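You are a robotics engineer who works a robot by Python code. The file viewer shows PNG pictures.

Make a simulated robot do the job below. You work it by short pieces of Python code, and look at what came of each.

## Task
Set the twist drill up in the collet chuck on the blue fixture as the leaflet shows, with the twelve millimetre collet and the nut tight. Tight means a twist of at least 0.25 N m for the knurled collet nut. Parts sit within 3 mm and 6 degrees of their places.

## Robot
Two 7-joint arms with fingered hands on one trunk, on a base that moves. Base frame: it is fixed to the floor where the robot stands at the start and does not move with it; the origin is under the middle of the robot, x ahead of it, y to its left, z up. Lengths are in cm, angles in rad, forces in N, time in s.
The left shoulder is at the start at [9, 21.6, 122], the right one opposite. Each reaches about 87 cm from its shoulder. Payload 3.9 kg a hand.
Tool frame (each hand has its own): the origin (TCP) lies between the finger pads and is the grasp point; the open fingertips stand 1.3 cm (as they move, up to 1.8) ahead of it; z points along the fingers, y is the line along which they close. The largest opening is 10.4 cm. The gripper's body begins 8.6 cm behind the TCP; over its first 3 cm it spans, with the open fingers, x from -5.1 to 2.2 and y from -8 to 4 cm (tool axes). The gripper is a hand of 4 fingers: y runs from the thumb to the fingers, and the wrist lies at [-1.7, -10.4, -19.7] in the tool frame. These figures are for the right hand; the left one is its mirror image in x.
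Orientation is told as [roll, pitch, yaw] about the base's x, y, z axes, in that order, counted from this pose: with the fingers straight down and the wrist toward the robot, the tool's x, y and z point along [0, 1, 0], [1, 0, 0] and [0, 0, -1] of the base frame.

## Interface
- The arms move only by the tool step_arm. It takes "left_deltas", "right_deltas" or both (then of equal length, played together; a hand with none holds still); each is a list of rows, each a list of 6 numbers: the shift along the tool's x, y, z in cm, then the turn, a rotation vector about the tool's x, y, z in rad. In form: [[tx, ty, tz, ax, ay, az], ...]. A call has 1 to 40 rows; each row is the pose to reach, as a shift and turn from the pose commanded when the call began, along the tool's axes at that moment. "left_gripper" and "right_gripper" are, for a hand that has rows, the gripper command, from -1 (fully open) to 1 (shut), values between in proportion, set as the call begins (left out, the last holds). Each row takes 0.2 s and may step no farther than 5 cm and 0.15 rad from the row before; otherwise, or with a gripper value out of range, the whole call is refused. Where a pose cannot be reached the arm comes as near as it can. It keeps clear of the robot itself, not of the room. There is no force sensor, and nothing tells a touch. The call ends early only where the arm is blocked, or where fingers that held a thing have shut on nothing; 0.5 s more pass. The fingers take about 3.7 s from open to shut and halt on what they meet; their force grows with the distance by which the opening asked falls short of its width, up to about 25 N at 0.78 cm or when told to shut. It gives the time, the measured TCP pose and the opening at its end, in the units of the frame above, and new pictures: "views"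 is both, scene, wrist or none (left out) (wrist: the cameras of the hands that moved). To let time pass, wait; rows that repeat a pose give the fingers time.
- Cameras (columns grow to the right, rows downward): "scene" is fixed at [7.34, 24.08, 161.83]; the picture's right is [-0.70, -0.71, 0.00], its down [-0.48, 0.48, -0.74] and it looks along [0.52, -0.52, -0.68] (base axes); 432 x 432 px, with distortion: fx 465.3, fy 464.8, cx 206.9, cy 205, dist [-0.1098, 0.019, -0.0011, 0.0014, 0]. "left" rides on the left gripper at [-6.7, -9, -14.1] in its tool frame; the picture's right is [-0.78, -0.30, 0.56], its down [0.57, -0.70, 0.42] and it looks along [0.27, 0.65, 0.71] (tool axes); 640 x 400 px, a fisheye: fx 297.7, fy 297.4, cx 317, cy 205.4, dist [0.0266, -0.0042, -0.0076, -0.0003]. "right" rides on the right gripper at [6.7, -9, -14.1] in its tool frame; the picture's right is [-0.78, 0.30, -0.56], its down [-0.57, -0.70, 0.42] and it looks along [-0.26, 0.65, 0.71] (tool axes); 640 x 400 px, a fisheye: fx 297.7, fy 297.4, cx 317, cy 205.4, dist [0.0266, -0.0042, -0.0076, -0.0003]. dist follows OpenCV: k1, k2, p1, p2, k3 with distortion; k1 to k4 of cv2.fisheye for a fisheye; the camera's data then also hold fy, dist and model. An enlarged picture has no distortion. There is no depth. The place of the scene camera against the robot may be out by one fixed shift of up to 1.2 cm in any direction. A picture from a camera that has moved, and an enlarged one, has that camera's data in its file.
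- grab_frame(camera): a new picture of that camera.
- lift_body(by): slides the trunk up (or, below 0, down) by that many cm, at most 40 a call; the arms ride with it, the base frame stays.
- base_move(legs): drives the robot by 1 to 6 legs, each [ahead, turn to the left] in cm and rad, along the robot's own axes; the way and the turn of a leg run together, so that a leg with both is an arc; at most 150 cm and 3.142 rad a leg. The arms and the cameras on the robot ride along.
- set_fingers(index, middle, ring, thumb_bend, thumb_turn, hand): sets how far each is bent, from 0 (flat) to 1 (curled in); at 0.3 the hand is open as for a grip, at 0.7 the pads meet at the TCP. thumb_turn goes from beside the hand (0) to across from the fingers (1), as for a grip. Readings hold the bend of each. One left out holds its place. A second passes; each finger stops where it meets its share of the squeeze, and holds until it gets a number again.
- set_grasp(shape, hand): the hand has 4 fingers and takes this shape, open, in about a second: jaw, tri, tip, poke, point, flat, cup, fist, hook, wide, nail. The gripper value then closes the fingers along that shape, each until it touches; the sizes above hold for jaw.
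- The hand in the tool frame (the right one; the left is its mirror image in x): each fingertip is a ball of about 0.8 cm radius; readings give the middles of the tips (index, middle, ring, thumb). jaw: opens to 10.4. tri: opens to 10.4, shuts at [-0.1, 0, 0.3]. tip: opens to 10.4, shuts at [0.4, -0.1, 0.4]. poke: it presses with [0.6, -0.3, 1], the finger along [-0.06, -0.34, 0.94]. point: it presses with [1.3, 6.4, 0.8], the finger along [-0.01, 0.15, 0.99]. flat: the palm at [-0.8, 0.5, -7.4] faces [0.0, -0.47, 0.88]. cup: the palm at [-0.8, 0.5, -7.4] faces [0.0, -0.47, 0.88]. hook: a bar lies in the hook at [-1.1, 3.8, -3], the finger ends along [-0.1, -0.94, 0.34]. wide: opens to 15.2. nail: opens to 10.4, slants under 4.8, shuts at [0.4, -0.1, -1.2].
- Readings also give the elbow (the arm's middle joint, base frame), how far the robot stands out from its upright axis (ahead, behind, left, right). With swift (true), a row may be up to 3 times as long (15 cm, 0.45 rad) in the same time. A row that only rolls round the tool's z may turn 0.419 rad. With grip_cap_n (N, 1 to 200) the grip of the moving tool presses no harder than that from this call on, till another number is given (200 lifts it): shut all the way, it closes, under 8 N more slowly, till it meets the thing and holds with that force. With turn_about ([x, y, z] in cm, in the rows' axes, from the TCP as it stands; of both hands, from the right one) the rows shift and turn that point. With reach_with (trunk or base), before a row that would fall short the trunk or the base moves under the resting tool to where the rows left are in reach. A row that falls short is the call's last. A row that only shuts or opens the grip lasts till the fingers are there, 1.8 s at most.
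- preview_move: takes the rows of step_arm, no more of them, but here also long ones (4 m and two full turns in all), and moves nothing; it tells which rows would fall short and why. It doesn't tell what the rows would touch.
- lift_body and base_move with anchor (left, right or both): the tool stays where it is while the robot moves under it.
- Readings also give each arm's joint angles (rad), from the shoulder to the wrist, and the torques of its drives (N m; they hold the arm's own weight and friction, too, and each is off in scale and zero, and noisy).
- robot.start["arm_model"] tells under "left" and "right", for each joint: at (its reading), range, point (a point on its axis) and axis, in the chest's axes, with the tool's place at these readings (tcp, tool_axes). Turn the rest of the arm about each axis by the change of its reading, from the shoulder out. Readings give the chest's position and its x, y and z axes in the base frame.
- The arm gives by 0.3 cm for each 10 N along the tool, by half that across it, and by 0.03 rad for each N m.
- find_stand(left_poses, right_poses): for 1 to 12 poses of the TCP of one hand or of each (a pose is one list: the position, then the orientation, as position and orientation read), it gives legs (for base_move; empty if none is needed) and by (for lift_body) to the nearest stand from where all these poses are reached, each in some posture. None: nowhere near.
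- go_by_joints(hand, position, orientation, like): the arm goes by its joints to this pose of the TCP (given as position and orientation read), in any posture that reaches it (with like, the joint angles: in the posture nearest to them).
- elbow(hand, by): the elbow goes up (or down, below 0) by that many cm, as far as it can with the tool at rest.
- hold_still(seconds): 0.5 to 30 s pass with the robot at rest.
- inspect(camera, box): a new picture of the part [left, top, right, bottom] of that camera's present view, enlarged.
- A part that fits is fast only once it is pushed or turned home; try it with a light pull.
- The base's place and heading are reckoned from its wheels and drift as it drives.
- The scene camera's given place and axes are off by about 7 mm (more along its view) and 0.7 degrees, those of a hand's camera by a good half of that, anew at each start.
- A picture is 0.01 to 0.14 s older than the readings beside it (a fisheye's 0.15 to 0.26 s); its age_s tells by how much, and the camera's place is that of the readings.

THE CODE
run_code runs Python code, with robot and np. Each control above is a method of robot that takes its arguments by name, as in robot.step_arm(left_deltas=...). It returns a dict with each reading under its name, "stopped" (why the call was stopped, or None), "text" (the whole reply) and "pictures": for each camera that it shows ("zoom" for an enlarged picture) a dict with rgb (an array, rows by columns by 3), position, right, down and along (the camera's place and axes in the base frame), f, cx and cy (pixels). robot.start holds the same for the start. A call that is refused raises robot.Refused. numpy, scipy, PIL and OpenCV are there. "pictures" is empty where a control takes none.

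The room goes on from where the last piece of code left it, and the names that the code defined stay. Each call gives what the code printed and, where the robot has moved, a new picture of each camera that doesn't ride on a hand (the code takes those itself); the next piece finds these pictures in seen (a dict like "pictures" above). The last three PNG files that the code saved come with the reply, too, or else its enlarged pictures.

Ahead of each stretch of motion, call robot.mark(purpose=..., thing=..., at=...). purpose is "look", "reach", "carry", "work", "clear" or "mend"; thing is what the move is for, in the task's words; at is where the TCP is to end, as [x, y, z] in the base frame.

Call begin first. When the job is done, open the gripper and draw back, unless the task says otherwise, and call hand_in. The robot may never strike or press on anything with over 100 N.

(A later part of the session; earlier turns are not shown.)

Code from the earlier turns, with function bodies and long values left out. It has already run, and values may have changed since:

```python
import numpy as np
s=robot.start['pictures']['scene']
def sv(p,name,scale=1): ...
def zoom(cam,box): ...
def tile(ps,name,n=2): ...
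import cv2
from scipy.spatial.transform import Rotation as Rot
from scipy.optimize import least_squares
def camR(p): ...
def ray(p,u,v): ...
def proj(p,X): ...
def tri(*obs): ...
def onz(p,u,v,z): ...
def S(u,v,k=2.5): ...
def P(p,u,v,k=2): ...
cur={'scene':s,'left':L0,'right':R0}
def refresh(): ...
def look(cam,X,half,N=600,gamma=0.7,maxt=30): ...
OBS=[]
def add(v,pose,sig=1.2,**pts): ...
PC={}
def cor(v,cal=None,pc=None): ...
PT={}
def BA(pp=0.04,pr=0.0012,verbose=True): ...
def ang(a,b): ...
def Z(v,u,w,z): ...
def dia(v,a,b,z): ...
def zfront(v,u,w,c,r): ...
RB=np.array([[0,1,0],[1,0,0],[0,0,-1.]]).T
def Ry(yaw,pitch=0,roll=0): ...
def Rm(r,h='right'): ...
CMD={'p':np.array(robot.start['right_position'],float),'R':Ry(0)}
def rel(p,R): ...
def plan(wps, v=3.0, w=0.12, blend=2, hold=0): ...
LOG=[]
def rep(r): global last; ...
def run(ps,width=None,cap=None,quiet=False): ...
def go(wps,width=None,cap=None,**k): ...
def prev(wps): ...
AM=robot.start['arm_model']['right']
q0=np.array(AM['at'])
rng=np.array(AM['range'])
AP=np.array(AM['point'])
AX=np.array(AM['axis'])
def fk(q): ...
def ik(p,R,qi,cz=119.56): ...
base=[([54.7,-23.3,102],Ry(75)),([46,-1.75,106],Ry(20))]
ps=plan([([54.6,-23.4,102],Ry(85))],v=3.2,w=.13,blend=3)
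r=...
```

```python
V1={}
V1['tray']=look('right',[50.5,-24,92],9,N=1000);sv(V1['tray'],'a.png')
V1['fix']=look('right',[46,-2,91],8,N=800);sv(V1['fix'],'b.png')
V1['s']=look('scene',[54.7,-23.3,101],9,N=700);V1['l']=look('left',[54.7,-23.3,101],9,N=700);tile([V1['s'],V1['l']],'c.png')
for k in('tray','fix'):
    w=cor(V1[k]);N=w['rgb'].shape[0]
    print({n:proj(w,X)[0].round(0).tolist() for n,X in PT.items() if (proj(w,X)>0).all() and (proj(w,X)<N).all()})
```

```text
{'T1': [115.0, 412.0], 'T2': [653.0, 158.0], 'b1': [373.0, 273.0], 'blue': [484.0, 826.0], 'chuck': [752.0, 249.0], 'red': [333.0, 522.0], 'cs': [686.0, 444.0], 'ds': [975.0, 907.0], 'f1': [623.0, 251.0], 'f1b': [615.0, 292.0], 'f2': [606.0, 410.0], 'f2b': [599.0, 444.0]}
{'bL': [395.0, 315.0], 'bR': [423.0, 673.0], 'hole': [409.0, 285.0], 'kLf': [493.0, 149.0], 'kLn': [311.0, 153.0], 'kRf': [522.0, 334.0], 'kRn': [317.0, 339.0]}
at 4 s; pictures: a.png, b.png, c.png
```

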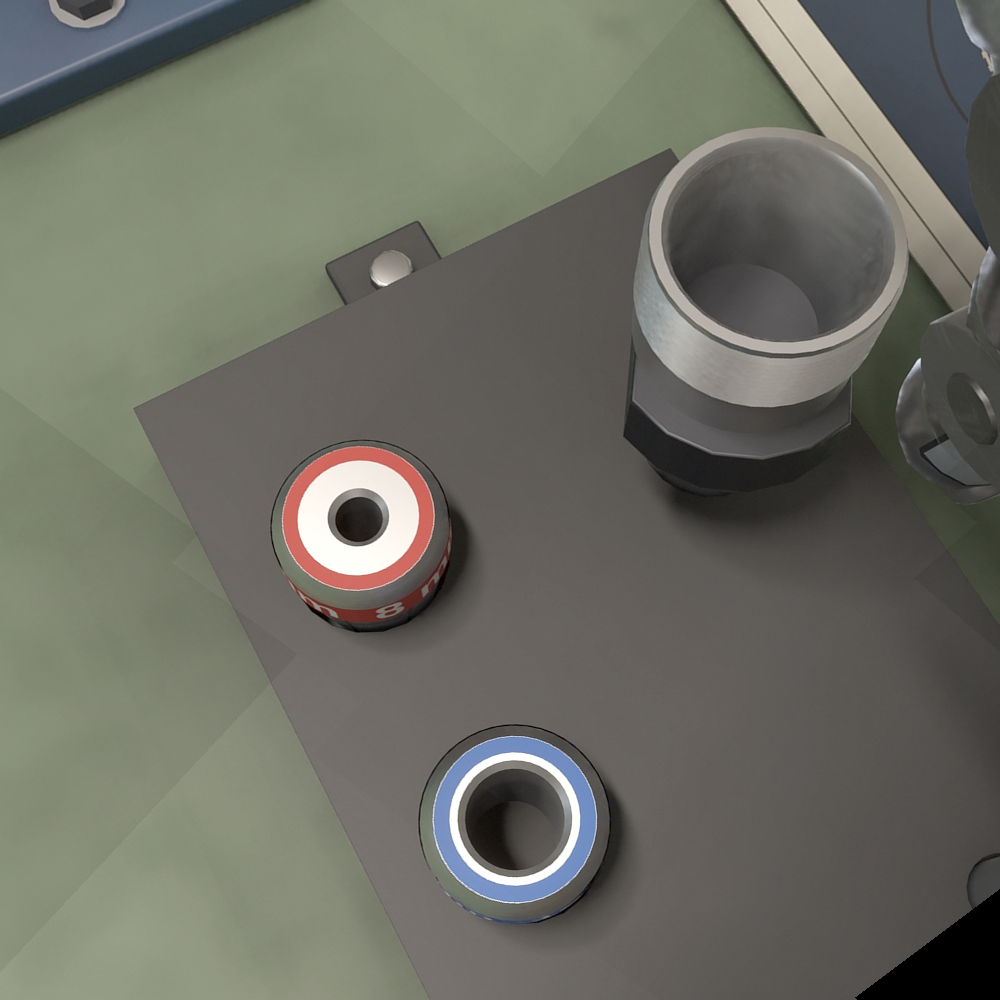

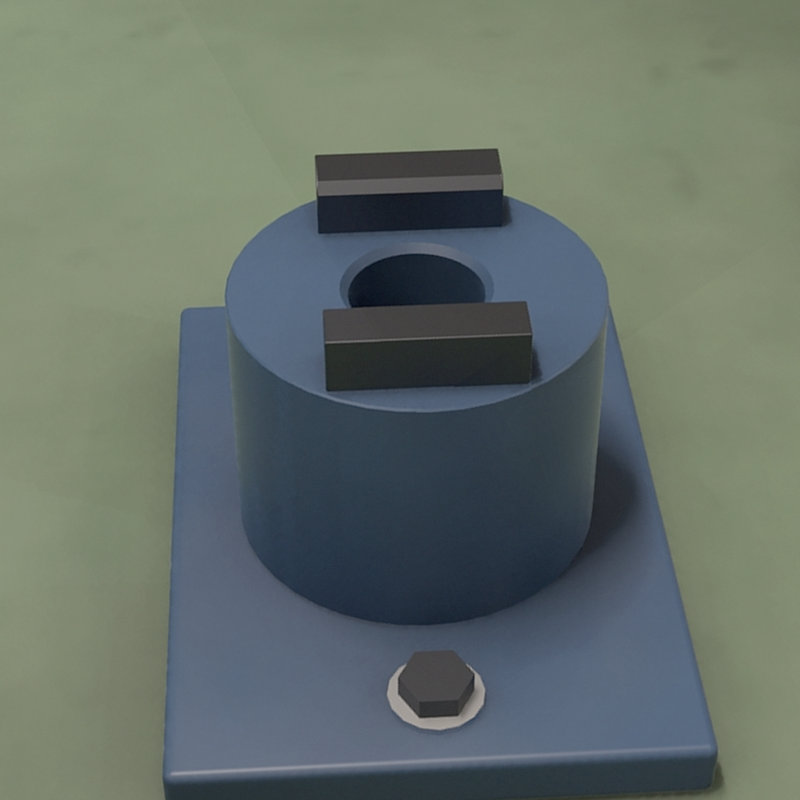

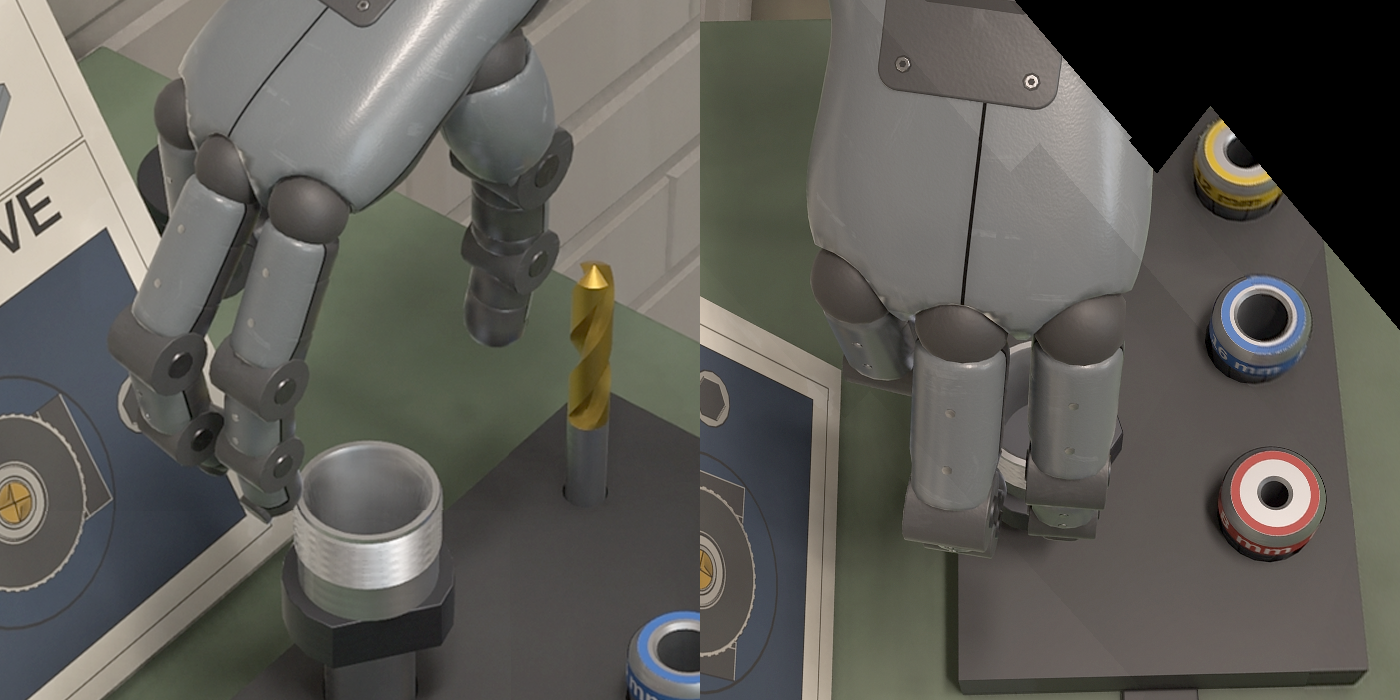

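```python
add(V1['tray'],'r1',sig=1.6,T1=(134,409),T2=(671,148),b1=(391,267),red=(358.5,517),blue=(515,819),chuck=(778,237),f2=(632,401),f2b=(624,437))
add(V1['fix'],'r1',sig=1.3,kLf=(498,149),kLn=(316,155),kRf=(531,335),kRn=(324,341),bR=(436,675),hole=(416.5,285))
BA()
```

```text
rms 0.5 [('drill', 'r0', array([ 2.6, -0.8]))]
scene [ 0.25 -0.11 -0.54] [ 0.68 -0.61  0.73] sd [0.25 0.23 0.32]
left [ 0.07 -0.07 -0.06] [ 0.06 -0.11  0.11] sd [0.16 0.14 0.17]
right [-0.11 -0.38  0.25] [0.47 0.26 0.11] sd [0.12 0.14 0.15]
l0 [-0. -0.  0.] [ 0.01 -0.01 -0.  ]
r0 [0.01 0.   0.  ] [-0.04 -0.04  0.34]
r1 [-0.  0. -0.] [-0.01  0.05 -0.31]
s0 [-0.  0.  0.] [ 0.   -0.02 -0.  ]
T1 [ 44.62 -18.07  89.98] [0.08 0.08 0.29]
T2 [ 57.09 -16.8   89.98] [0.12 0.1  0.29]
T3 [ 59.05 -36.8   89.98] [0.13 0.12 0.29]
T4 [ 46.55 -38.01  89.98] [0.1  0.1  0.29]
aBL [ 61.52 -12.09  89.41] [0.15 0.13 0.3 ]
aBR [ 62.9  -25.84  89.35] [0.15 0.12 0.3 ]
aTL [ 66.42 -11.64  97.96] [0.17 0.13 0.27]
aTR [ 67.75 -25.36  97.98] [0.17 0.12 0.27]
b1 [ 50.73 -16.17  88.27] [0.1  0.09 0.29]
bL [45.72  3.76 89.4 ] [0.12 0.16 0.28]
bR [46.79 -7.08 89.4 ] [0.1  0.12 0.28]
blue [ 48.31 -28.72  92.19] [0.09 0.08 0.28]
chuck [ 54.93 -23.09  97.63] [0.11 0.09 0.26]
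cs [ 54.93 -23.07  89.93] [0.11 0.09 0.29]
drill [ 55.89 -33.08  98.8 ] [0.12 0.1  0.26]
ds [ 55.92 -33.09  89.99] [0.12 0.1  0.3 ]
f1 [ 54.09 -20.91  94.6 ] [0.11 0.09 0.27]
f1b [ 54.09 -20.87  93.09] [0.11 0.09 0.28]
f2 [ 52.62 -23.52  94.62] [0.1  0.08 0.27]
f2b [ 52.61 -23.52  93.1 ] [0.1  0.08 0.28]
fTR [ 75.57 -25.25 111.68] [0.21 0.14 0.23]
hole [46.24 -1.67 94.25] [0.1  0.13 0.26]
kLf [47.76  1.49 95.33] [0.11 0.15 0.26]
kLn [44.17  1.14 95.33] [0.11 0.14 0.26]
kRf [48.32 -4.5  95.32] [0.1  0.12 0.26]
kRn [44.76 -4.83 95.33] [0.09 0.12 0.26]
nut [ 74.33 -35.4   90.45] [0.2  0.15 0.3 ]
red [ 47.83 -22.77  92.19] [0.08 0.08 0.28]
yel [ 49.01 -34.79  92.19] [0.09 0.09 0.28]
at 4 s; pictures: none, as the robot has not moved
```

```python
BA(pp=.08,pr=.005)
def circ(C,r,n=(0,0,1),m=72):
    n=np.array(n,float);n/=np.linalg.norm(n);a=np.cross([0,1,0.] if abs(n[1])<.9 else [1,0,0.],n);a/=np.linalg.norm(a);b=np.cross(n,a)
    t=np.linspace(0,2*np.pi,m,endpoint=False);return np.array(C)+r*(np.outer(np.cos(t),a)+np.outer(np.sin(t),b))
def over(w,curves,col=(0,255,0)):
    im=w['rgb'].copy()
    for c in curves:
        for u in proj(w,c):
            if np.abs(u).max()<5000: cv2.circle(im,tuple((u*16).round().astype(int)),14,col,-1,cv2.LINE_AA,4)
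    return im
def tipsW(r,pc=None,o=None):
    X=np.array(r['right_position'])+np.array(r['right_fingertips'])@Rm(r).T
    if pc is not None:X=Rot.from_rotvec(pc[3:]).apply(X-o)+o+pc[:3]
    return X
T=tipsW(last,PC['r1'],V1['tray']['position']);print(T,tipsW(last))
V1['h']=look('right',last['right_position'],7,N=700)
ws=[cor(V1['s'],pc=PC['s0']),cor(V1['h'],pc=PC['r1'])]
tile([over(w,[circ(t,.8,t-w['position'],30) for t in T]) for w in ws],'a.png')
```

```text
rms 0.48 [('drill', 'r0', array([ 2.5, -0.7]))]
scene [ 0.19  0.02 -0.66] [ 0.55 -0.39  0.51] sd [0.28 0.27 0.41]
left [ 0.06 -0.08 -0.03] [ 0.05 -0.02  0.04] sd [0.18 0.16 0.18]
right [-0.07 -0.32  0.22] [0.22 0.12 0.07] sd [0.13 0.17 0.16]
l0 [ 0.   -0.01  0.  ] [ 0.03 -0.05 -0.06]
r0 [ 0.02 -0.   -0.01] [-0.14 -0.31  0.38]
r1 [-0.02  0.01 -0.  ] [ 0.05  0.17 -0.34]
s0 [-0.01  0.    0.01] [ 0.03 -0.33 -0.01]
T1 [ 44.61 -18.16  89.86] [0.14 0.12 0.34]
T2 [ 57.12 -16.9   89.85] [0.2  0.14 0.34]
T3 [ 59.1  -36.95  89.86] [0.21 0.18 0.34]
T4 [ 46.56 -38.16  89.86] [0.15 0.17 0.34]
aBL [ 61.57 -12.18  89.27] [0.22 0.17 0.35]
aBR [ 62.95 -25.96  89.24] [0.23 0.16 0.35]
aTL [ 66.48 -11.71  97.85] [0.24 0.17 0.3 ]
aTR [ 67.81 -25.47  97.89] [0.24 0.17 0.3 ]
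b1 [ 50.75 -16.27  88.13] [0.17 0.14 0.35]
bL [45.74  3.72 89.25] [0.18 0.2  0.34]
bR [46.8  -7.15 89.25] [0.16 0.16 0.34]
blue [ 48.31 -28.83  92.09] [0.15 0.13 0.33]
chuck [ 54.96 -23.19  97.54] [0.17 0.13 0.3 ]
cs [ 54.96 -23.18  89.81] [0.18 0.14 0.34]
drill [ 55.92 -33.2   98.72] [0.18 0.15 0.3 ]
ds [ 55.94 -33.23  89.89] [0.19 0.16 0.35]
f1 [ 54.12 -21.    94.49] [0.17 0.13 0.32]
f1b [ 54.12 -20.97  92.98] [0.17 0.13 0.32]
f2 [ 52.64 -23.63  94.52] [0.16 0.13 0.31]
f2b [ 52.63 -23.63  92.99] [0.16 0.13 0.32]
fTR [ 75.65 -25.34 111.62] [0.27 0.18 0.25]
hole [46.26 -1.71 94.1 ] [0.16 0.17 0.32]
kLf [47.78  1.45 95.18] [0.17 0.19 0.31]
kLn [44.19  1.11 95.18] [0.16 0.19 0.31]
kRf [48.35 -4.55 95.17] [0.16 0.16 0.31]
kRn [44.77 -4.87 95.18] [0.15 0.16 0.31]
nut [ 74.4  -35.54  90.37] [0.29 0.21 0.34]
red [ 47.84 -22.87  92.09] [0.14 0.12 0.33]
yel [ 49.03 -34.93  92.09] [0.16 0.15 0.33]
[[ 53.98205716 -18.98025455 101.52478941]
 [ 56.14140526 -19.19462517 101.49378945]
 [ 57.66795564 -24.3134147  107.30578891]
 [ 54.31979651 -27.61575744 101.62785242]] [[ 53.96619485 -18.96388669 101.53480283]
 [ 56.1268686  -19.16536525 101.51040298]
 [ 57.66672833 -24.26964508 107.33164506]
 [ 54.35525108 -27.59711759 101.64687197]]
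at 4 s; pictures: a.png
```

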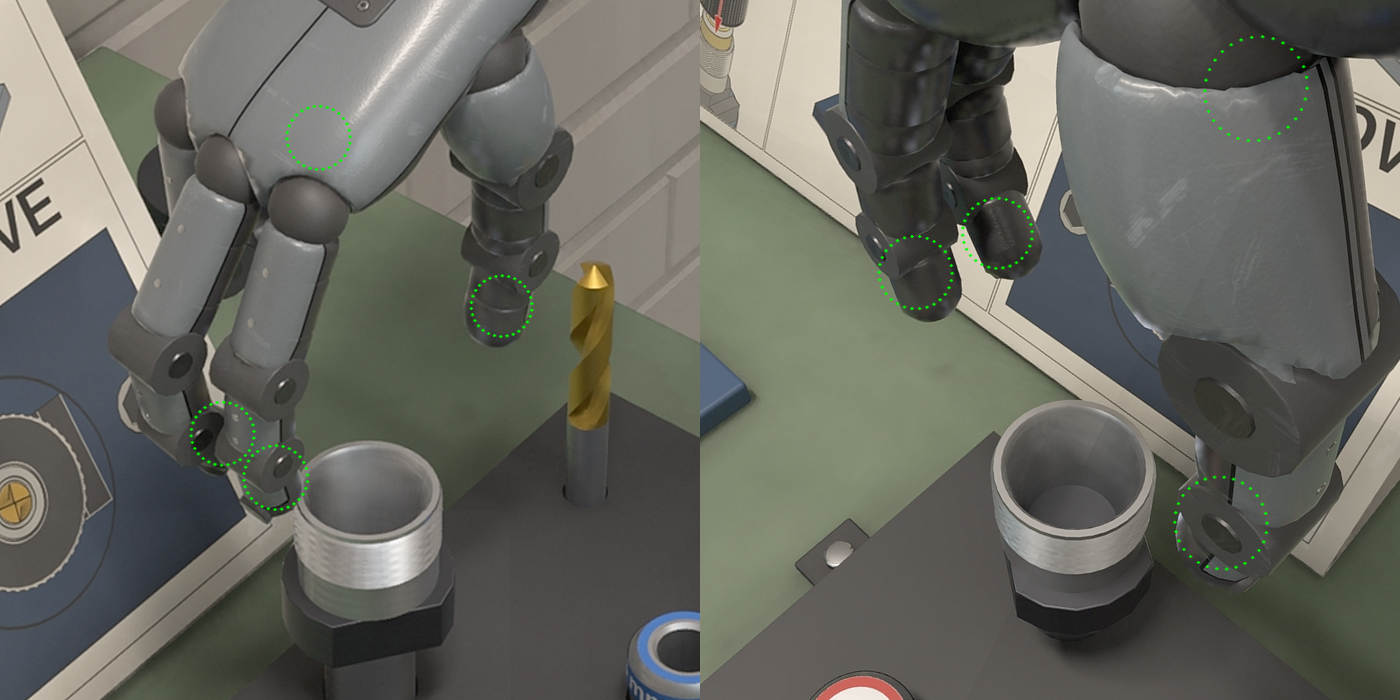

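```python
tgt=np.array([54.88,-23.15,96.75]);p=CMD['p']+tgt-np.array(last['right_position'])
r=go([(p,Ry(85))],v=2)
refresh()
V2={};V2['s']=look('scene',[55,-23.2,96],6,N=700);V2['r']=look('right',[55,-23.2,96],6,N=700);tile([V2['s'],V2['r']],'a.png');rA=last
r=run([(CMD['p'],CMD['R'])]*2,width=0,cap=20)
refresh()
V2['s2']=look('scene',[55,-23.2,96],6,N=700);V2['r2']=look('right',[55,-23.2,96],6,N=700);tile([V2['s2'],V2['r2']],'b.png');rB=last
print(r['text'])
```

```text
t 5.7 stop None pos [54.78, -23.31, 96.72] ori [-0.1 -0.2 85.1] err [-0.02 -0.02 -0.07] [ 0.22 -0.08  0.14] w 6.72
   tips [[1.07, 4.22, 0.44], [-1.1, 4.2, 0.46], [-3.05, -0.74, -5.38], [-0.04, -4.35, 0.3]] q [0.545, 0.908, -0.234, 1.78, 1.606, -1.59, -0.852] tau [15.11, 8.81, 8.23, 2.2, -0.13, 0.4, 0.06] chest [-0.02, 0.05, 119.58]
t 8.2 stop None pos [54.81, -23.28, 96.74] ori [-0.1 -0.2 85.1] err [ 0.01  0.01 -0.05] [ 0.22 -0.08  0.14] w 3.12
   tips [[0.9, 2.32, 0.39], [-1.04, 2.23, 0.35], [-3.0, -0.7, -6.07], [-0.03, -2.55, 0.28]] q [0.545, 0.908, -0.234, 1.78, 1.607, -1.59, -0.852] tau [14.18, 9.23, 8.66, 2.09, -0.24, 0.26, 0.01] chest [-0.0, 0.06, 119.58]
time_s: 8.2
left_position: [62.64, -0.91, 124.06]
left_orientation: [0.0, 0.0, 0.0]
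left_width: 10.36
left_shape: jaw
left_bend: [0.3, 0.3, 0.3, 0.3, 0.98]
left_fingertips: [[-1.28, 5.87, 0.29], [1.13, 5.95, 0.44], [3.49, 5.99, -0.03], [-0.05, -6.09, 0.12]]
left_joint angles: [1.805, 0.726, -1.058, 1.206, -1.866, 1.566, -2.302]
left_joint torques: [15.54, 6.07, 8.32, -1.53, -0.02, -0.81, -0.14]
left_elbow: [35.49, 28.58, 132.45]
right_position: [54.81, -23.28, 96.74]
right_orientation: [-0.001, -0.004, 1.486]
right_width: 3.12
right_shape: tri
right_bend: [0.58, 0.6, 1.0, 0.58, 1.0]
right_fingertips: [[0.9, 2.32, 0.39], [-1.04, 2.23, 0.35], [-3.0, -0.7, -6.07], [-0.03, -2.55, 0.28]]
right_joint angles: [0.545, 0.908, -0.234, 1.78, 1.607, -1.59, -0.852]
right_joint torques: [14.18, 9.23, 8.66, 2.09, -0.24, 0.26, 0.01]
right_elbow: [23.36, -43.17, 106.44]
right joints allow a turn about the tool's z of: [2.269, -2.443]
trunk travel left (down, up): [-64.8, 29.2]
robot x, y, heading: [-0.75, -0.17, 0.001]
stands out: [70.4, 23.5, 35.9, 51.1]
chest position: [-0.0, 0.06, 119.58]
chest axes: [[1.0, 0.0001, -0.0004], [-0.0001, 1.0, 0.0], [0.0004, 0.0, 1.0]]
at 8 s; pictures: scene, a.png, b.png
```

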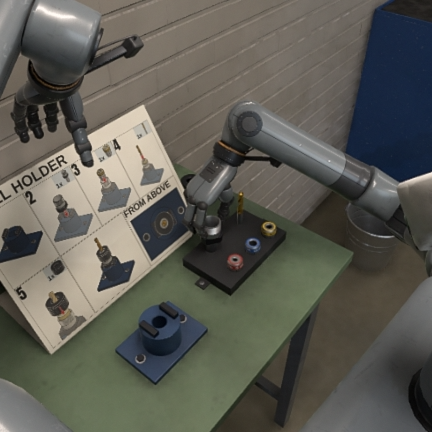

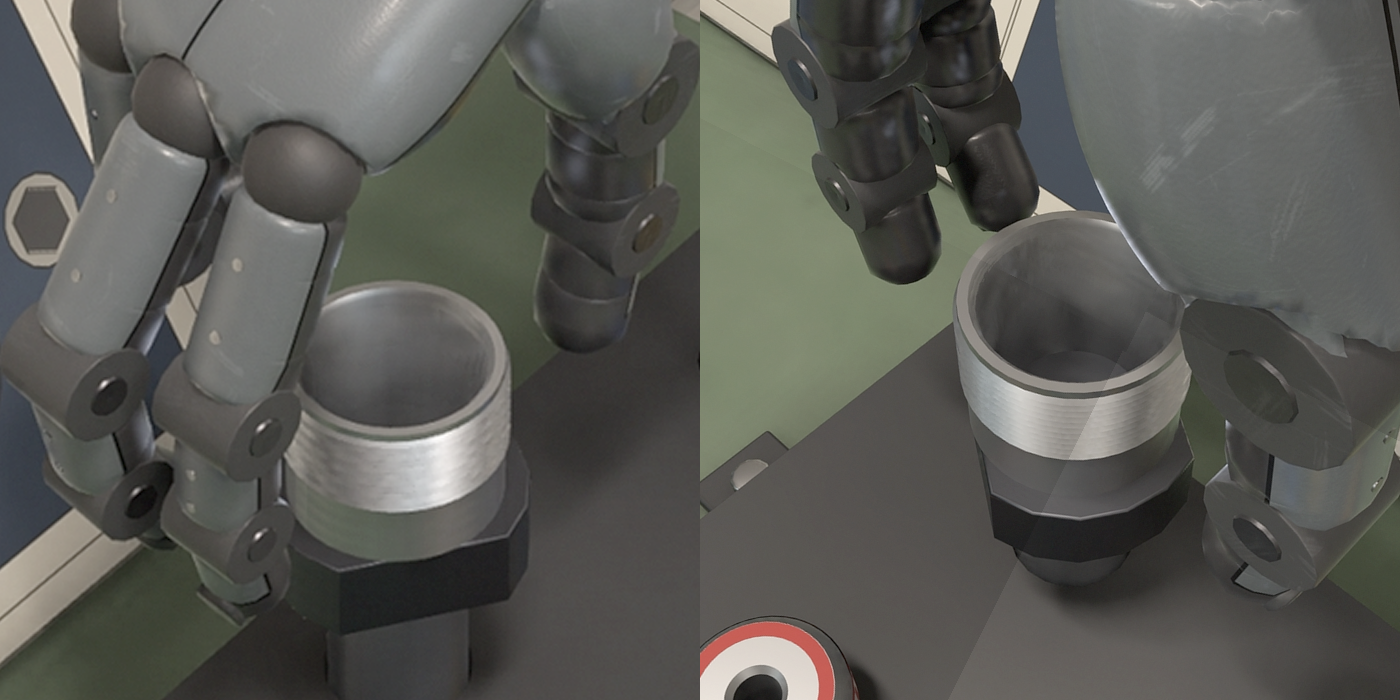

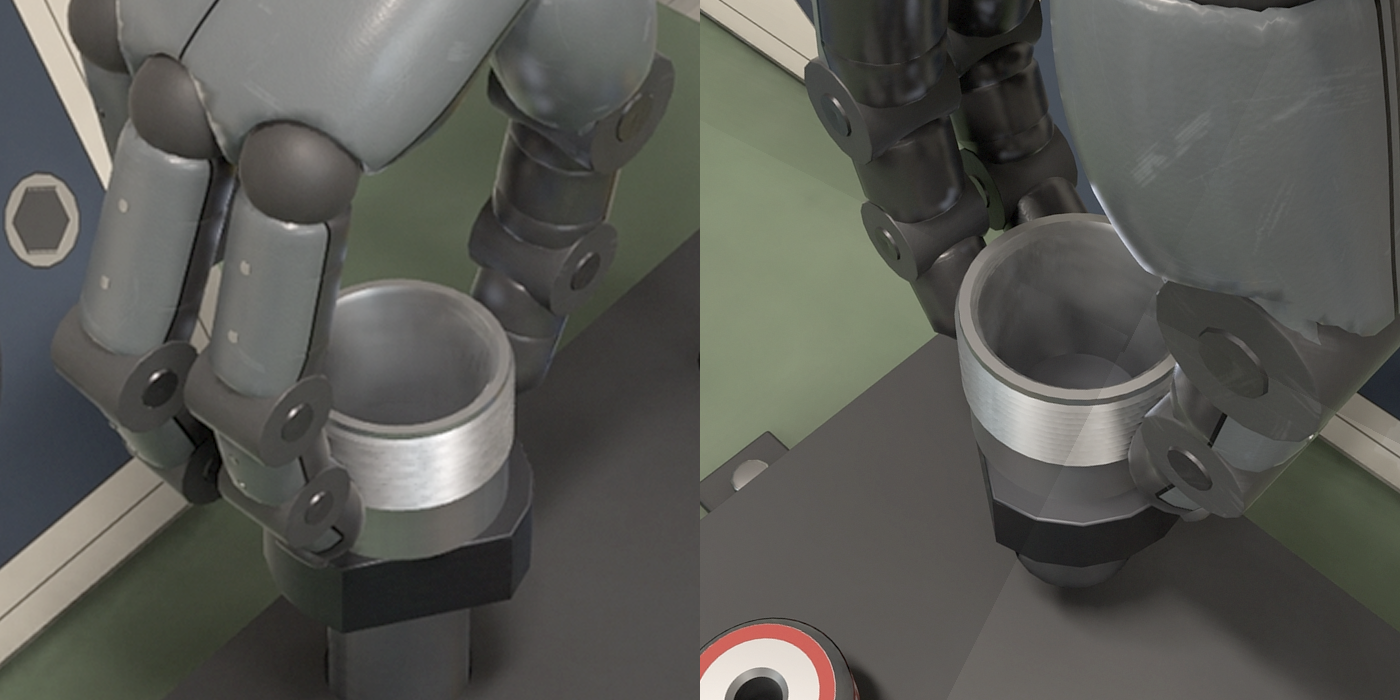

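```python
p0=CMD['p'].copy()
off=PT['chuck']+[0,-.07,0]-p0;off[2]=0
pf=PT['hole']-Rot.from_euler('z',-55,degrees=True).apply(off);print(pf)
robot.mark(purpose='carry',thing='collet chuck body',at=[float(pf[0]),float(pf[1]),97.9])
r=go([(p0+[0,0,3],Ry(85),1.0),(p0+[0,0,7],Ry(85),2.2),([52.5,-17.5,106],Ry(72)),([pf[0],pf[1],105],Ry(30))],v=2.5,w=.1)
refresh()
V3={};V3['s']=look('scene',[46.2,-1.7,99],8,N=900);V3['r']=look('right',[46.2,-1.7,99.5],7,N=900);sv(V3['s'],'a.png');sv(V3['r'],'b.png');sv(cur['right'],'c.png',2);r3=last
```

```text
[46.13972223 -1.60300293 94.09567213]
time_s: 11.2
left_position: [62.66, -0.81, 123.99]
left_orientation: [0.0, 0.0, 0.0]
left_width: 10.36
left_shape: jaw
left_bend: [0.3, 0.3, 0.3, 0.3, 0.98]
left_fingertips: [[-1.28, 5.87, 0.29], [1.13, 5.95, 0.44], [3.49, 5.99, -0.03], [-0.05, -6.09, 0.12]]
left_joint angles: [1.805, 0.726, -1.058, 1.206, -1.868, 1.566, -2.302]
left_joint torques: [15.39, 5.75, 8.43, -1.26, -0.01, -0.81, -0.21]
left_elbow: [35.49, 28.58, 132.45]
right_position: [49.02, -8.06, 105.29]
right_orientation: [-0.002, 0.0, 0.827]
right_width: 0.67
right_shape: tri
right_bend: [0.67, 0.69, 0.95, 0.67, 1.0]
right_fingertips: [[0.79, 1.16, 0.33], [-1.08, 0.91, 0.31], [-3.05, -0.72, -5.42], [-0.05, -1.27, 0.35]]
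right_joint angles: [0.654, 0.885, -0.447, 2.334, 1.112, -1.492, 0.367]
right_joint torques: [12.21, 5.64, 8.45, 0.44, -0.82, 0.67, -0.01]
right_elbow: [25.57, -41.72, 107.38]
right joints allow a turn about the tool's z of: [2.793, -2.094]
trunk travel left (down, up): [-64.9, 29.1]
robot x, y, heading: [-0.75, -0.17, 0.001]
stands out: [70.4, 23.5, 35.9, 49.4]
chest position: [-0.06, 0.11, 119.66]
chest axes: [[1.0, 0.0, -0.0001], [0.0, 1.0, -0.0005], [0.0001, 0.0005, 1.0]]
stopped in row 14 (right hand): the held thing left the tool; the commanded pose is now the measured one
t 11.2 stop stopped in row 14 (right hand): the held thing left the tool; the commanded pose is now the measured one pos [49.02, -8.06, 105.29] ori [-0.1  0.  47.4] err [ 2.88 -6.46  0.29] [-0.09 -0.07 17.38] w 0.67
   tips [[0.79, 1.16, 0.33], [-1.08, 0.91, 0.31], [-3.05, -0.72, -5.42], [-0.05, -1.27, 0.35]] q [0.654, 0.885, -0.447, 2.334, 1.112, -1.492, 0.367] tau [12.21, 5.64, 8.45, 0.44, -0.82, 0.67, -0.01] chest [-0.06, 0.11, 119.66]
at 11 s; pictures: scene, a.png, b.png, c.png
```

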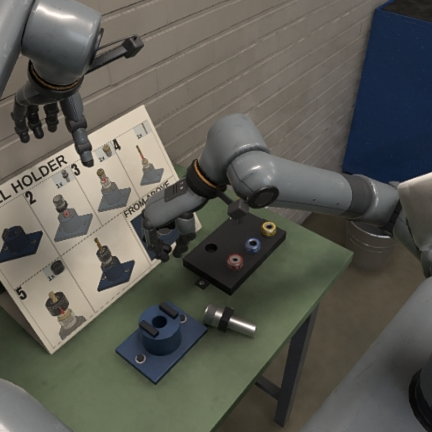

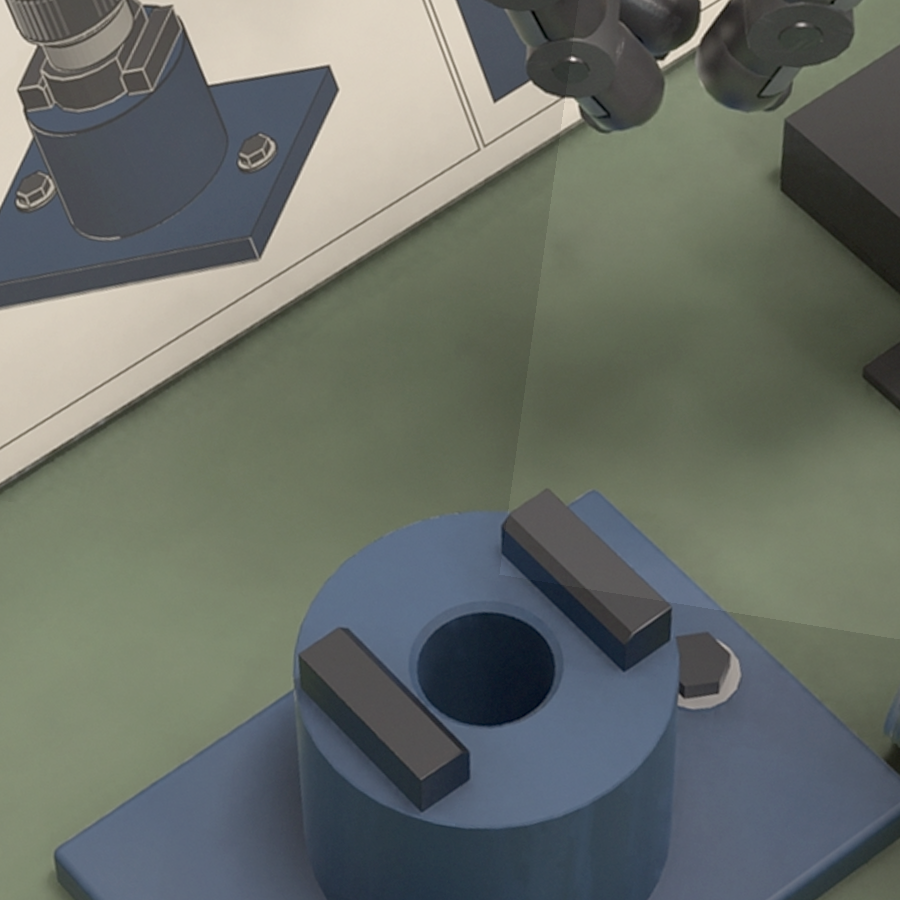

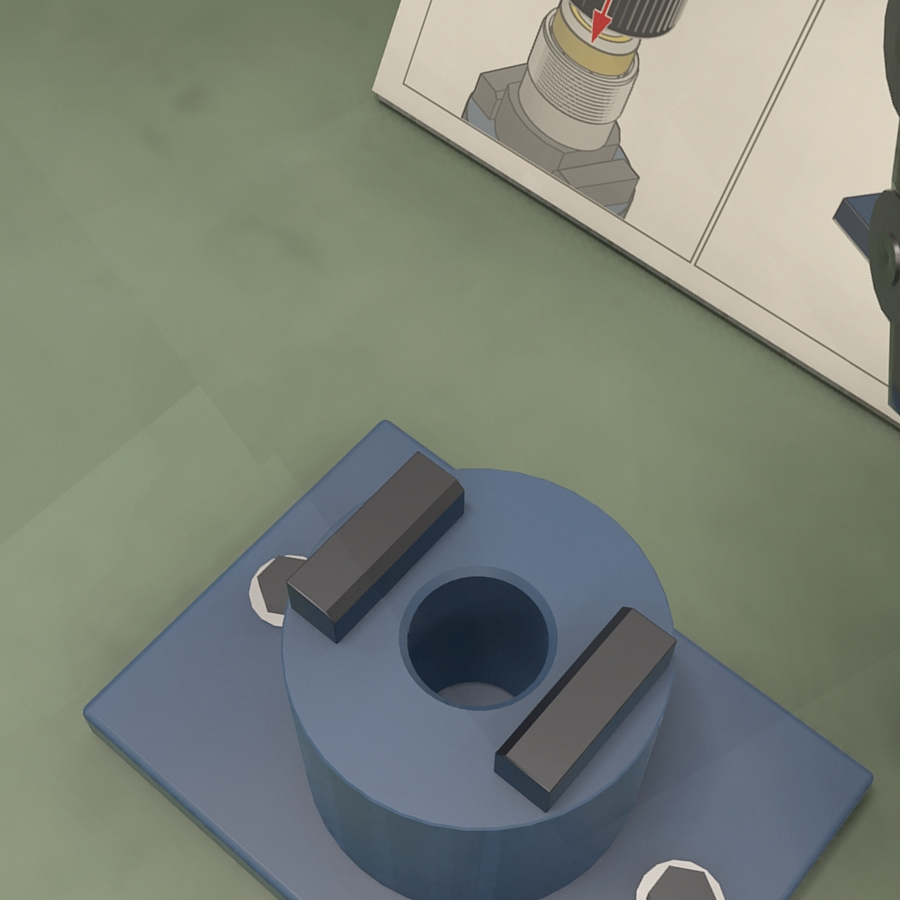

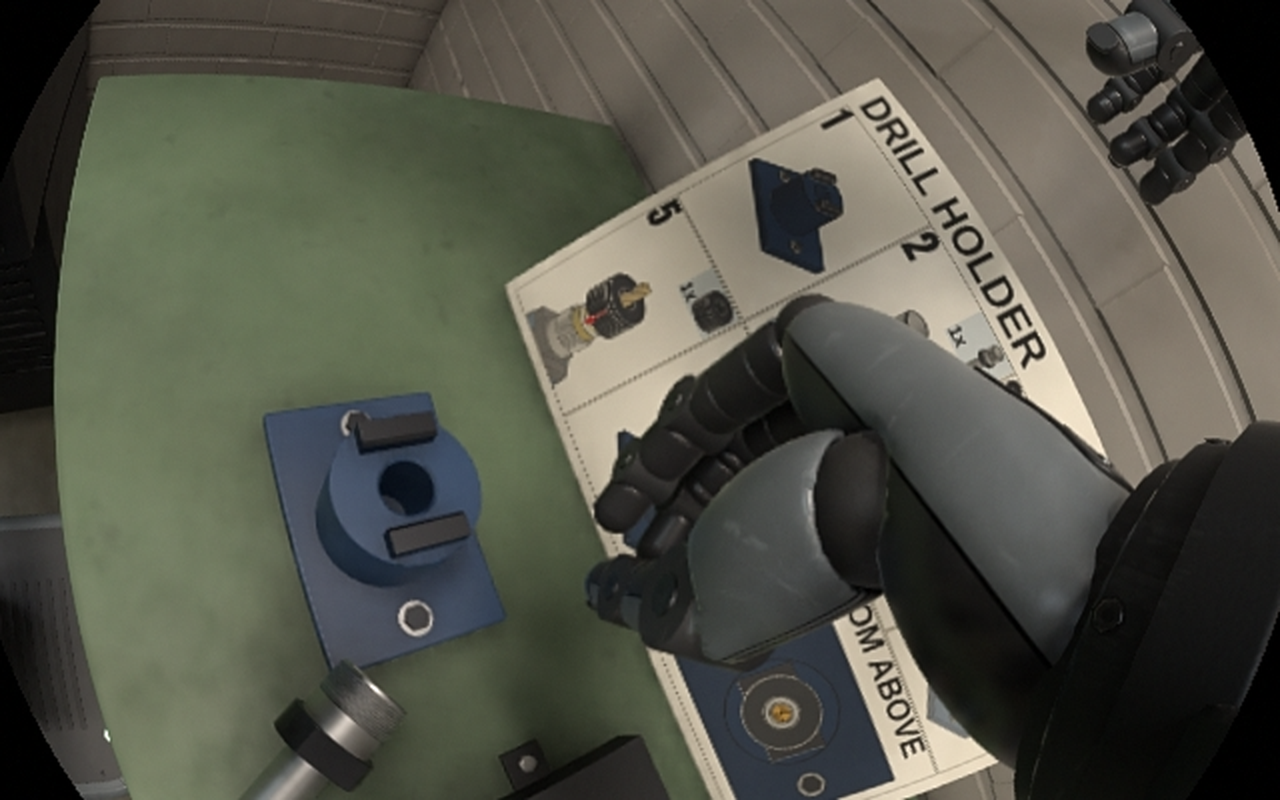

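```python
CMD['p']=np.array(last['right_position']);CMD['R']=Rm(last)
refresh()
print(robot.grab_frame(camera='scene')['text'][:300])
c=onz(s,230,321,89.4);print(c)
V4={}
V4['s']=look('scene',c,9,N=900);V4['r']=look('right',c,9,N=900);sv(V4['s'],'a.png');sv(V4['r'],'b.png')
V4['t']=look('scene',[52,-29,89],14,N=900);sv(V4['t'],'c.png')
```

```text
taken
[ 38.33522099 -12.56603421  89.4       ]
at 11 s; pictures: a.png, b.png, c.png
```

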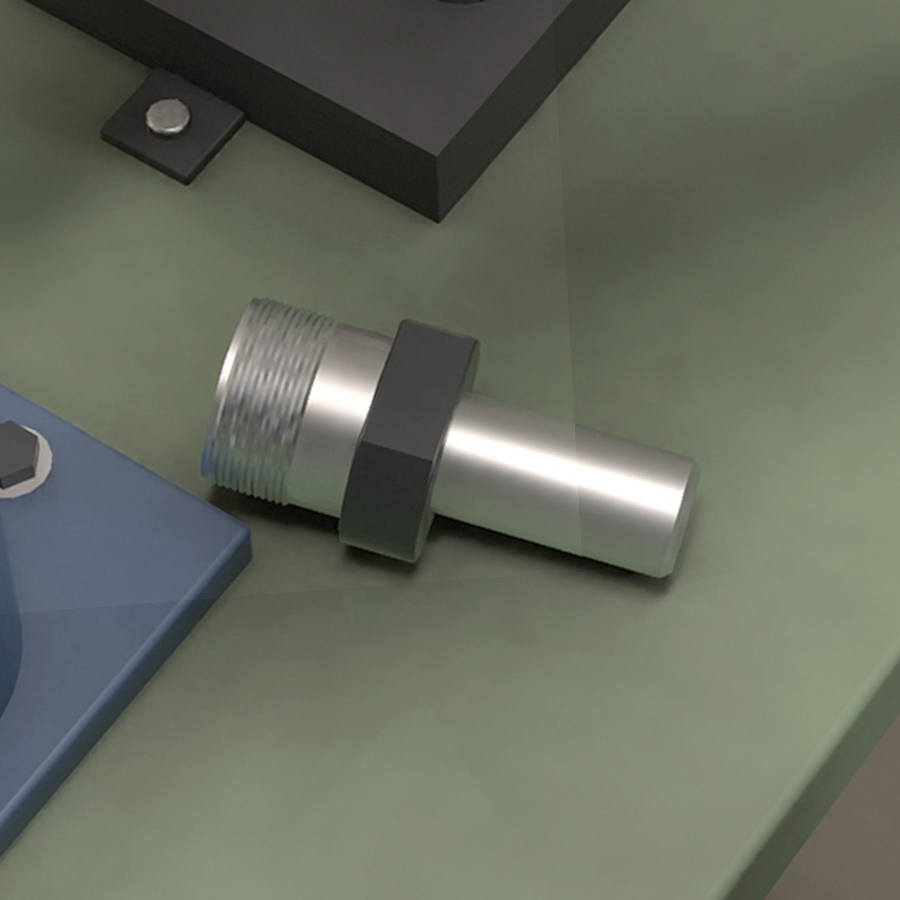

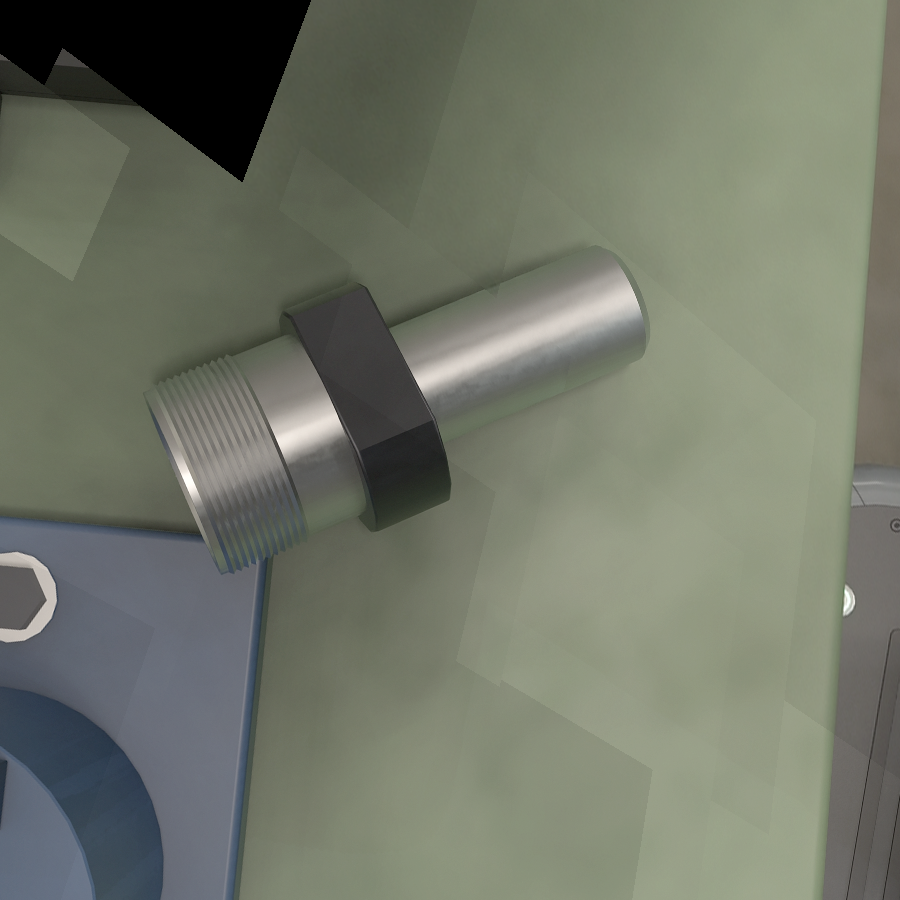

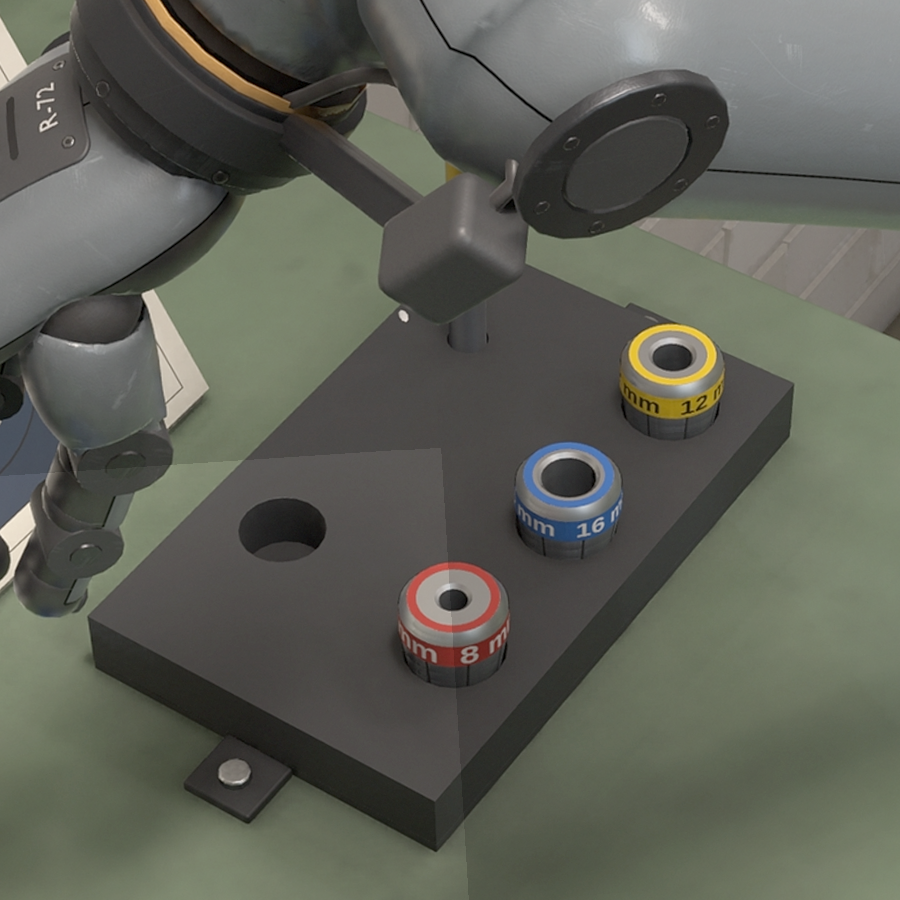

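```python
add(V3['r'],'r3',sig=1.5,kLf=(418,451),kLn=(287,582),kRf=(676,642),kRn=(550,794),hole=(478,636))
add(V3['s'],'s0',sig=1.5,kLf=(299,655),kLn=(420,781),kRf=(547,489),kRn=(671,608),hole=(486,663))
add(V4['s'],'s0',sig=1.5,ga=(405,320),gb=(479,339),gc=(359,443),gd=(435,461),T1=(439,153),b1=(168,116))
add(V4['r'],'r3',sig=2,ga=(286,314),gb=(361,284),gc=(359,450),gd=(436,418))
BA(pp=.08,pr=.005)
a=PT['ga']+PT['gc']-PT['gb']-PT['gd'];b=PT['gc']+PT['gd']-PT['ga']-PT['gb'];b/=np.linalg.norm(b);a-=b*(a@b);a/=np.linalg.norm(a);n=np.cross(a,b)
cf=(PT['ga']+PT['gc']+PT['gb']+PT['gd'])/4-1.8*n;top=cf+3.8*a
print(a,b,n,cf,top,np.degrees(np.arctan2(a[1],a[0])))
def chuckcurves(top,a,b):
    n=np.cross(a,b);cs=[circ(top,1.92,a,40),circ(top-1.75*a,2,a,40),circ(top-9.4*a,1.25,a,30),circ(top-9.55*a,1.1,a,30)]
    for d in(3.05,4.55):
        for sg in(1,-1):cs.append(np.array([top-d*a+sg*1.8*n+t*b for t in np.linspace(-1.51,1.51,9)]))
    return cs
tile([over(cor(V4['s'],pc=PC['s0']),chuckcurves(top,a,b)),over(cor(V4['r'],pc=PC['r3']),chuckcurves(top,a,b))],'a.png')
```

```text
rms 1.24 [('drill', 'r0', array([ 2.5, -0.6])), ('ga', 's0', array([-4.9,  0.1])), ('gb', 's0', array([-4.9,  0.3])), ('gc', 's0', array([ 3.7, -0. ])), ('gd', 's0', array([ 4.3, -0.2])), ('ga', 'r3', array([ 8.9, -1.6])), ('gb', 'r3', array([ 7. , -1.9])), ('gc', 'r3', array([-7.1,  1.4])), ('gd', 'r3', array([-8.8,  1.7]))]
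scene [ 0.3 -0.1 -0.1] [ 0.56 -0.38  0.46] sd [0.26 0.25 0.32]
left [ 0.21 -0.03 -0.1 ] [0.03 0.01 0.02] sd [0.17 0.15 0.17]
right [-0.07 -0.52  0.16] [0.24 0.13 0.04] sd [0.13 0.15 0.16]
l0 [-0.01 -0.02 -0.  ] [-0.   -0.01 -0.04]
r0 [ 0.01 -0.01 -0.05] [-0.21 -0.22  0.38]
r1 [-0.   -0.03  0.03] [ 0.01  0.2  -0.34]
r3 [0.   0.07 0.02] [ 0.1  -0.08  0.03]
s0 [-0. -0.  0.] [ 0.02 -0.32 -0.01]
T1 [ 44.51 -18.25  90.27] [0.12 0.12 0.28]
T2 [ 56.9  -16.98  90.26] [0.16 0.13 0.28]
T3 [ 58.87 -36.85  90.27] [0.18 0.16 0.28]
T4 [ 46.46 -38.06  90.27] [0.14 0.15 0.28]
aBL [ 61.31 -12.3   89.65] [0.18 0.15 0.29]
aBR [ 62.68 -25.95  89.64] [0.18 0.15 0.3 ]
aTL [ 66.19 -11.83  98.15] [0.18 0.15 0.26]
aTR [ 67.51 -25.45  98.21] [0.19 0.15 0.26]
b1 [ 50.59 -16.35  88.54] [0.14 0.12 0.29]
bL [45.62  3.45 89.64] [0.15 0.16 0.29]
bR [46.68 -7.32 89.64] [0.13 0.13 0.29]
blue [ 48.19 -28.8   92.48] [0.13 0.13 0.28]
chuck [ 54.77 -23.2   97.87] [0.14 0.12 0.25]
cs [ 54.77 -23.21  90.21] [0.15 0.13 0.28]
drill [ 55.73 -33.12  99.05] [0.15 0.14 0.26]
ds [ 55.75 -33.16  90.3 ] [0.16 0.15 0.29]
f1 [ 53.94 -21.04  94.85] [0.14 0.12 0.27]
f1b [ 53.93 -21.01  93.35] [0.14 0.12 0.27]
f2 [ 52.47 -23.64  94.88] [0.14 0.12 0.27]
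f2b [ 52.46 -23.64  93.37] [0.14 0.12 0.27]
fTR [ 75.28 -25.31 111.81] [0.21 0.16 0.23]
ga [ 41.65 -13.69  91.69] [0.21 0.15 0.36]
gb [ 40.51 -14.62  91.04] [0.2  0.16 0.37]
gc [ 40.44 -11.25  91.22] [0.17 0.14 0.33]
gd [ 39.21 -12.13  90.76] [0.18 0.15 0.35]
hole [46.14 -1.93 94.46] [0.13 0.14 0.27]
kLf [47.65  1.21 95.52] [0.14 0.15 0.26]
kLn [44.09  0.87 95.52] [0.13 0.15 0.26]
kRf [48.21 -4.74 95.51] [0.13 0.13 0.26]
kRn [44.67 -5.07 95.52] [0.12 0.13 0.26]
nut [ 74.04 -35.45  90.75] [0.23 0.19 0.29]
red [ 47.71 -22.9   92.48] [0.13 0.12 0.27]
yel [ 48.9  -34.85  92.48] [0.14 0.14 0.28]
[0.80430933 0.4673389  0.3669889 ] [-0.45097136  0.88225051 -0.13512537] [-0.38692549 -0.05681889  0.92035878] [ 41.14939403 -12.81864222  89.52091526] [ 44.20576948 -11.0427544   90.9154731 ] 30.158461474974025
at 11 s; pictures: a.png
```

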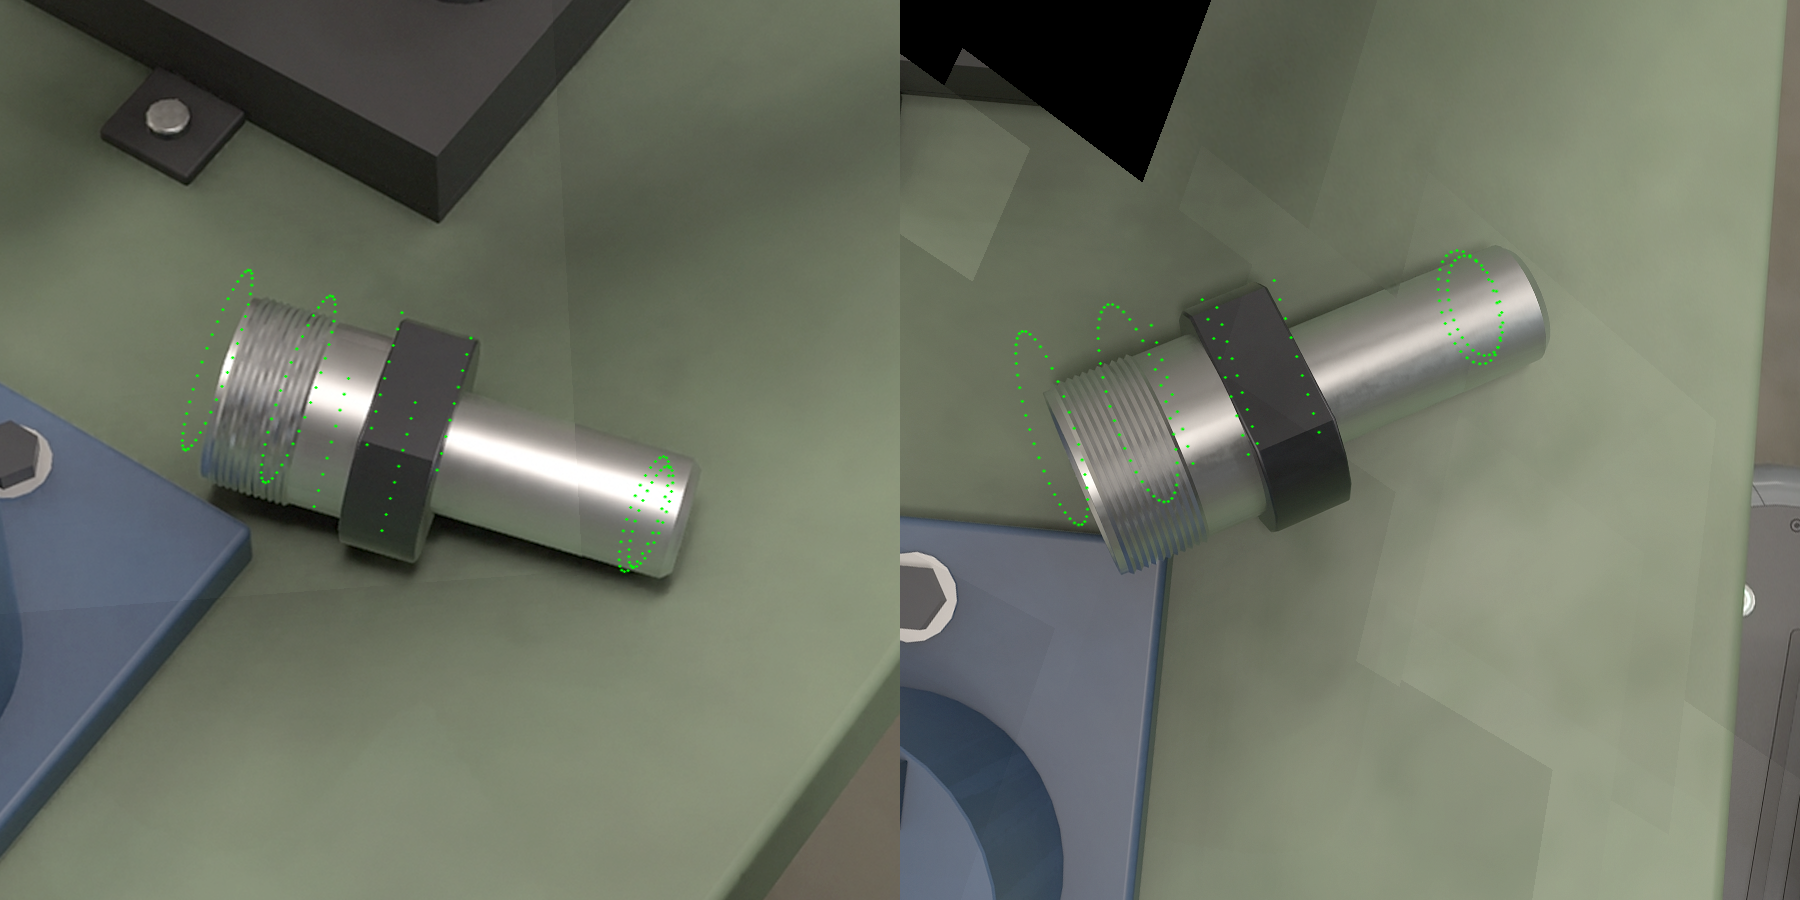

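```python
OBS[:]=[o for o in OBS if o['n'] not in('ga','gb','gc','gd')]
for k in('ga','gb','gc','gd'):PT.pop(k)
BA(pp=.08,pr=.005,verbose=False);print(PT['hole'],PT['T1'])
refresh()
V5={}
V5['s']=look('scene',c,9,N=900);V5['r']=look('right',c,9,N=900)
tile([V5['s'],V5['r']],'a.png')
tile([np.clip(128+2*(V5[k]['rgb'].astype(int)-V4[k]['rgb']),0,255).astype(np.uint8) for k in 'sr'],'b.png')
print([cur[k]['age_s'] for k in cur])
```

```text
rms 0.49 [('drill', 'r0', array([ 2.5, -0.7]))]
scene [ 0.29 -0.1  -0.16] [ 0.56 -0.38  0.46] sd [0.26 0.25 0.32]
left [ 0.18 -0.04 -0.1 ] [0.02 0.01 0.02] sd [0.17 0.15 0.17]
right [-0.07 -0.48  0.18] [0.32 0.09 0.02] sd [0.13 0.15 0.16]
[46.14351018 -1.90178474 94.43804878] [ 44.5094638  -18.22971162  90.24684426]
[0.039, 0.185, 0.193]
at 11 s; pictures: a.png, b.png
```

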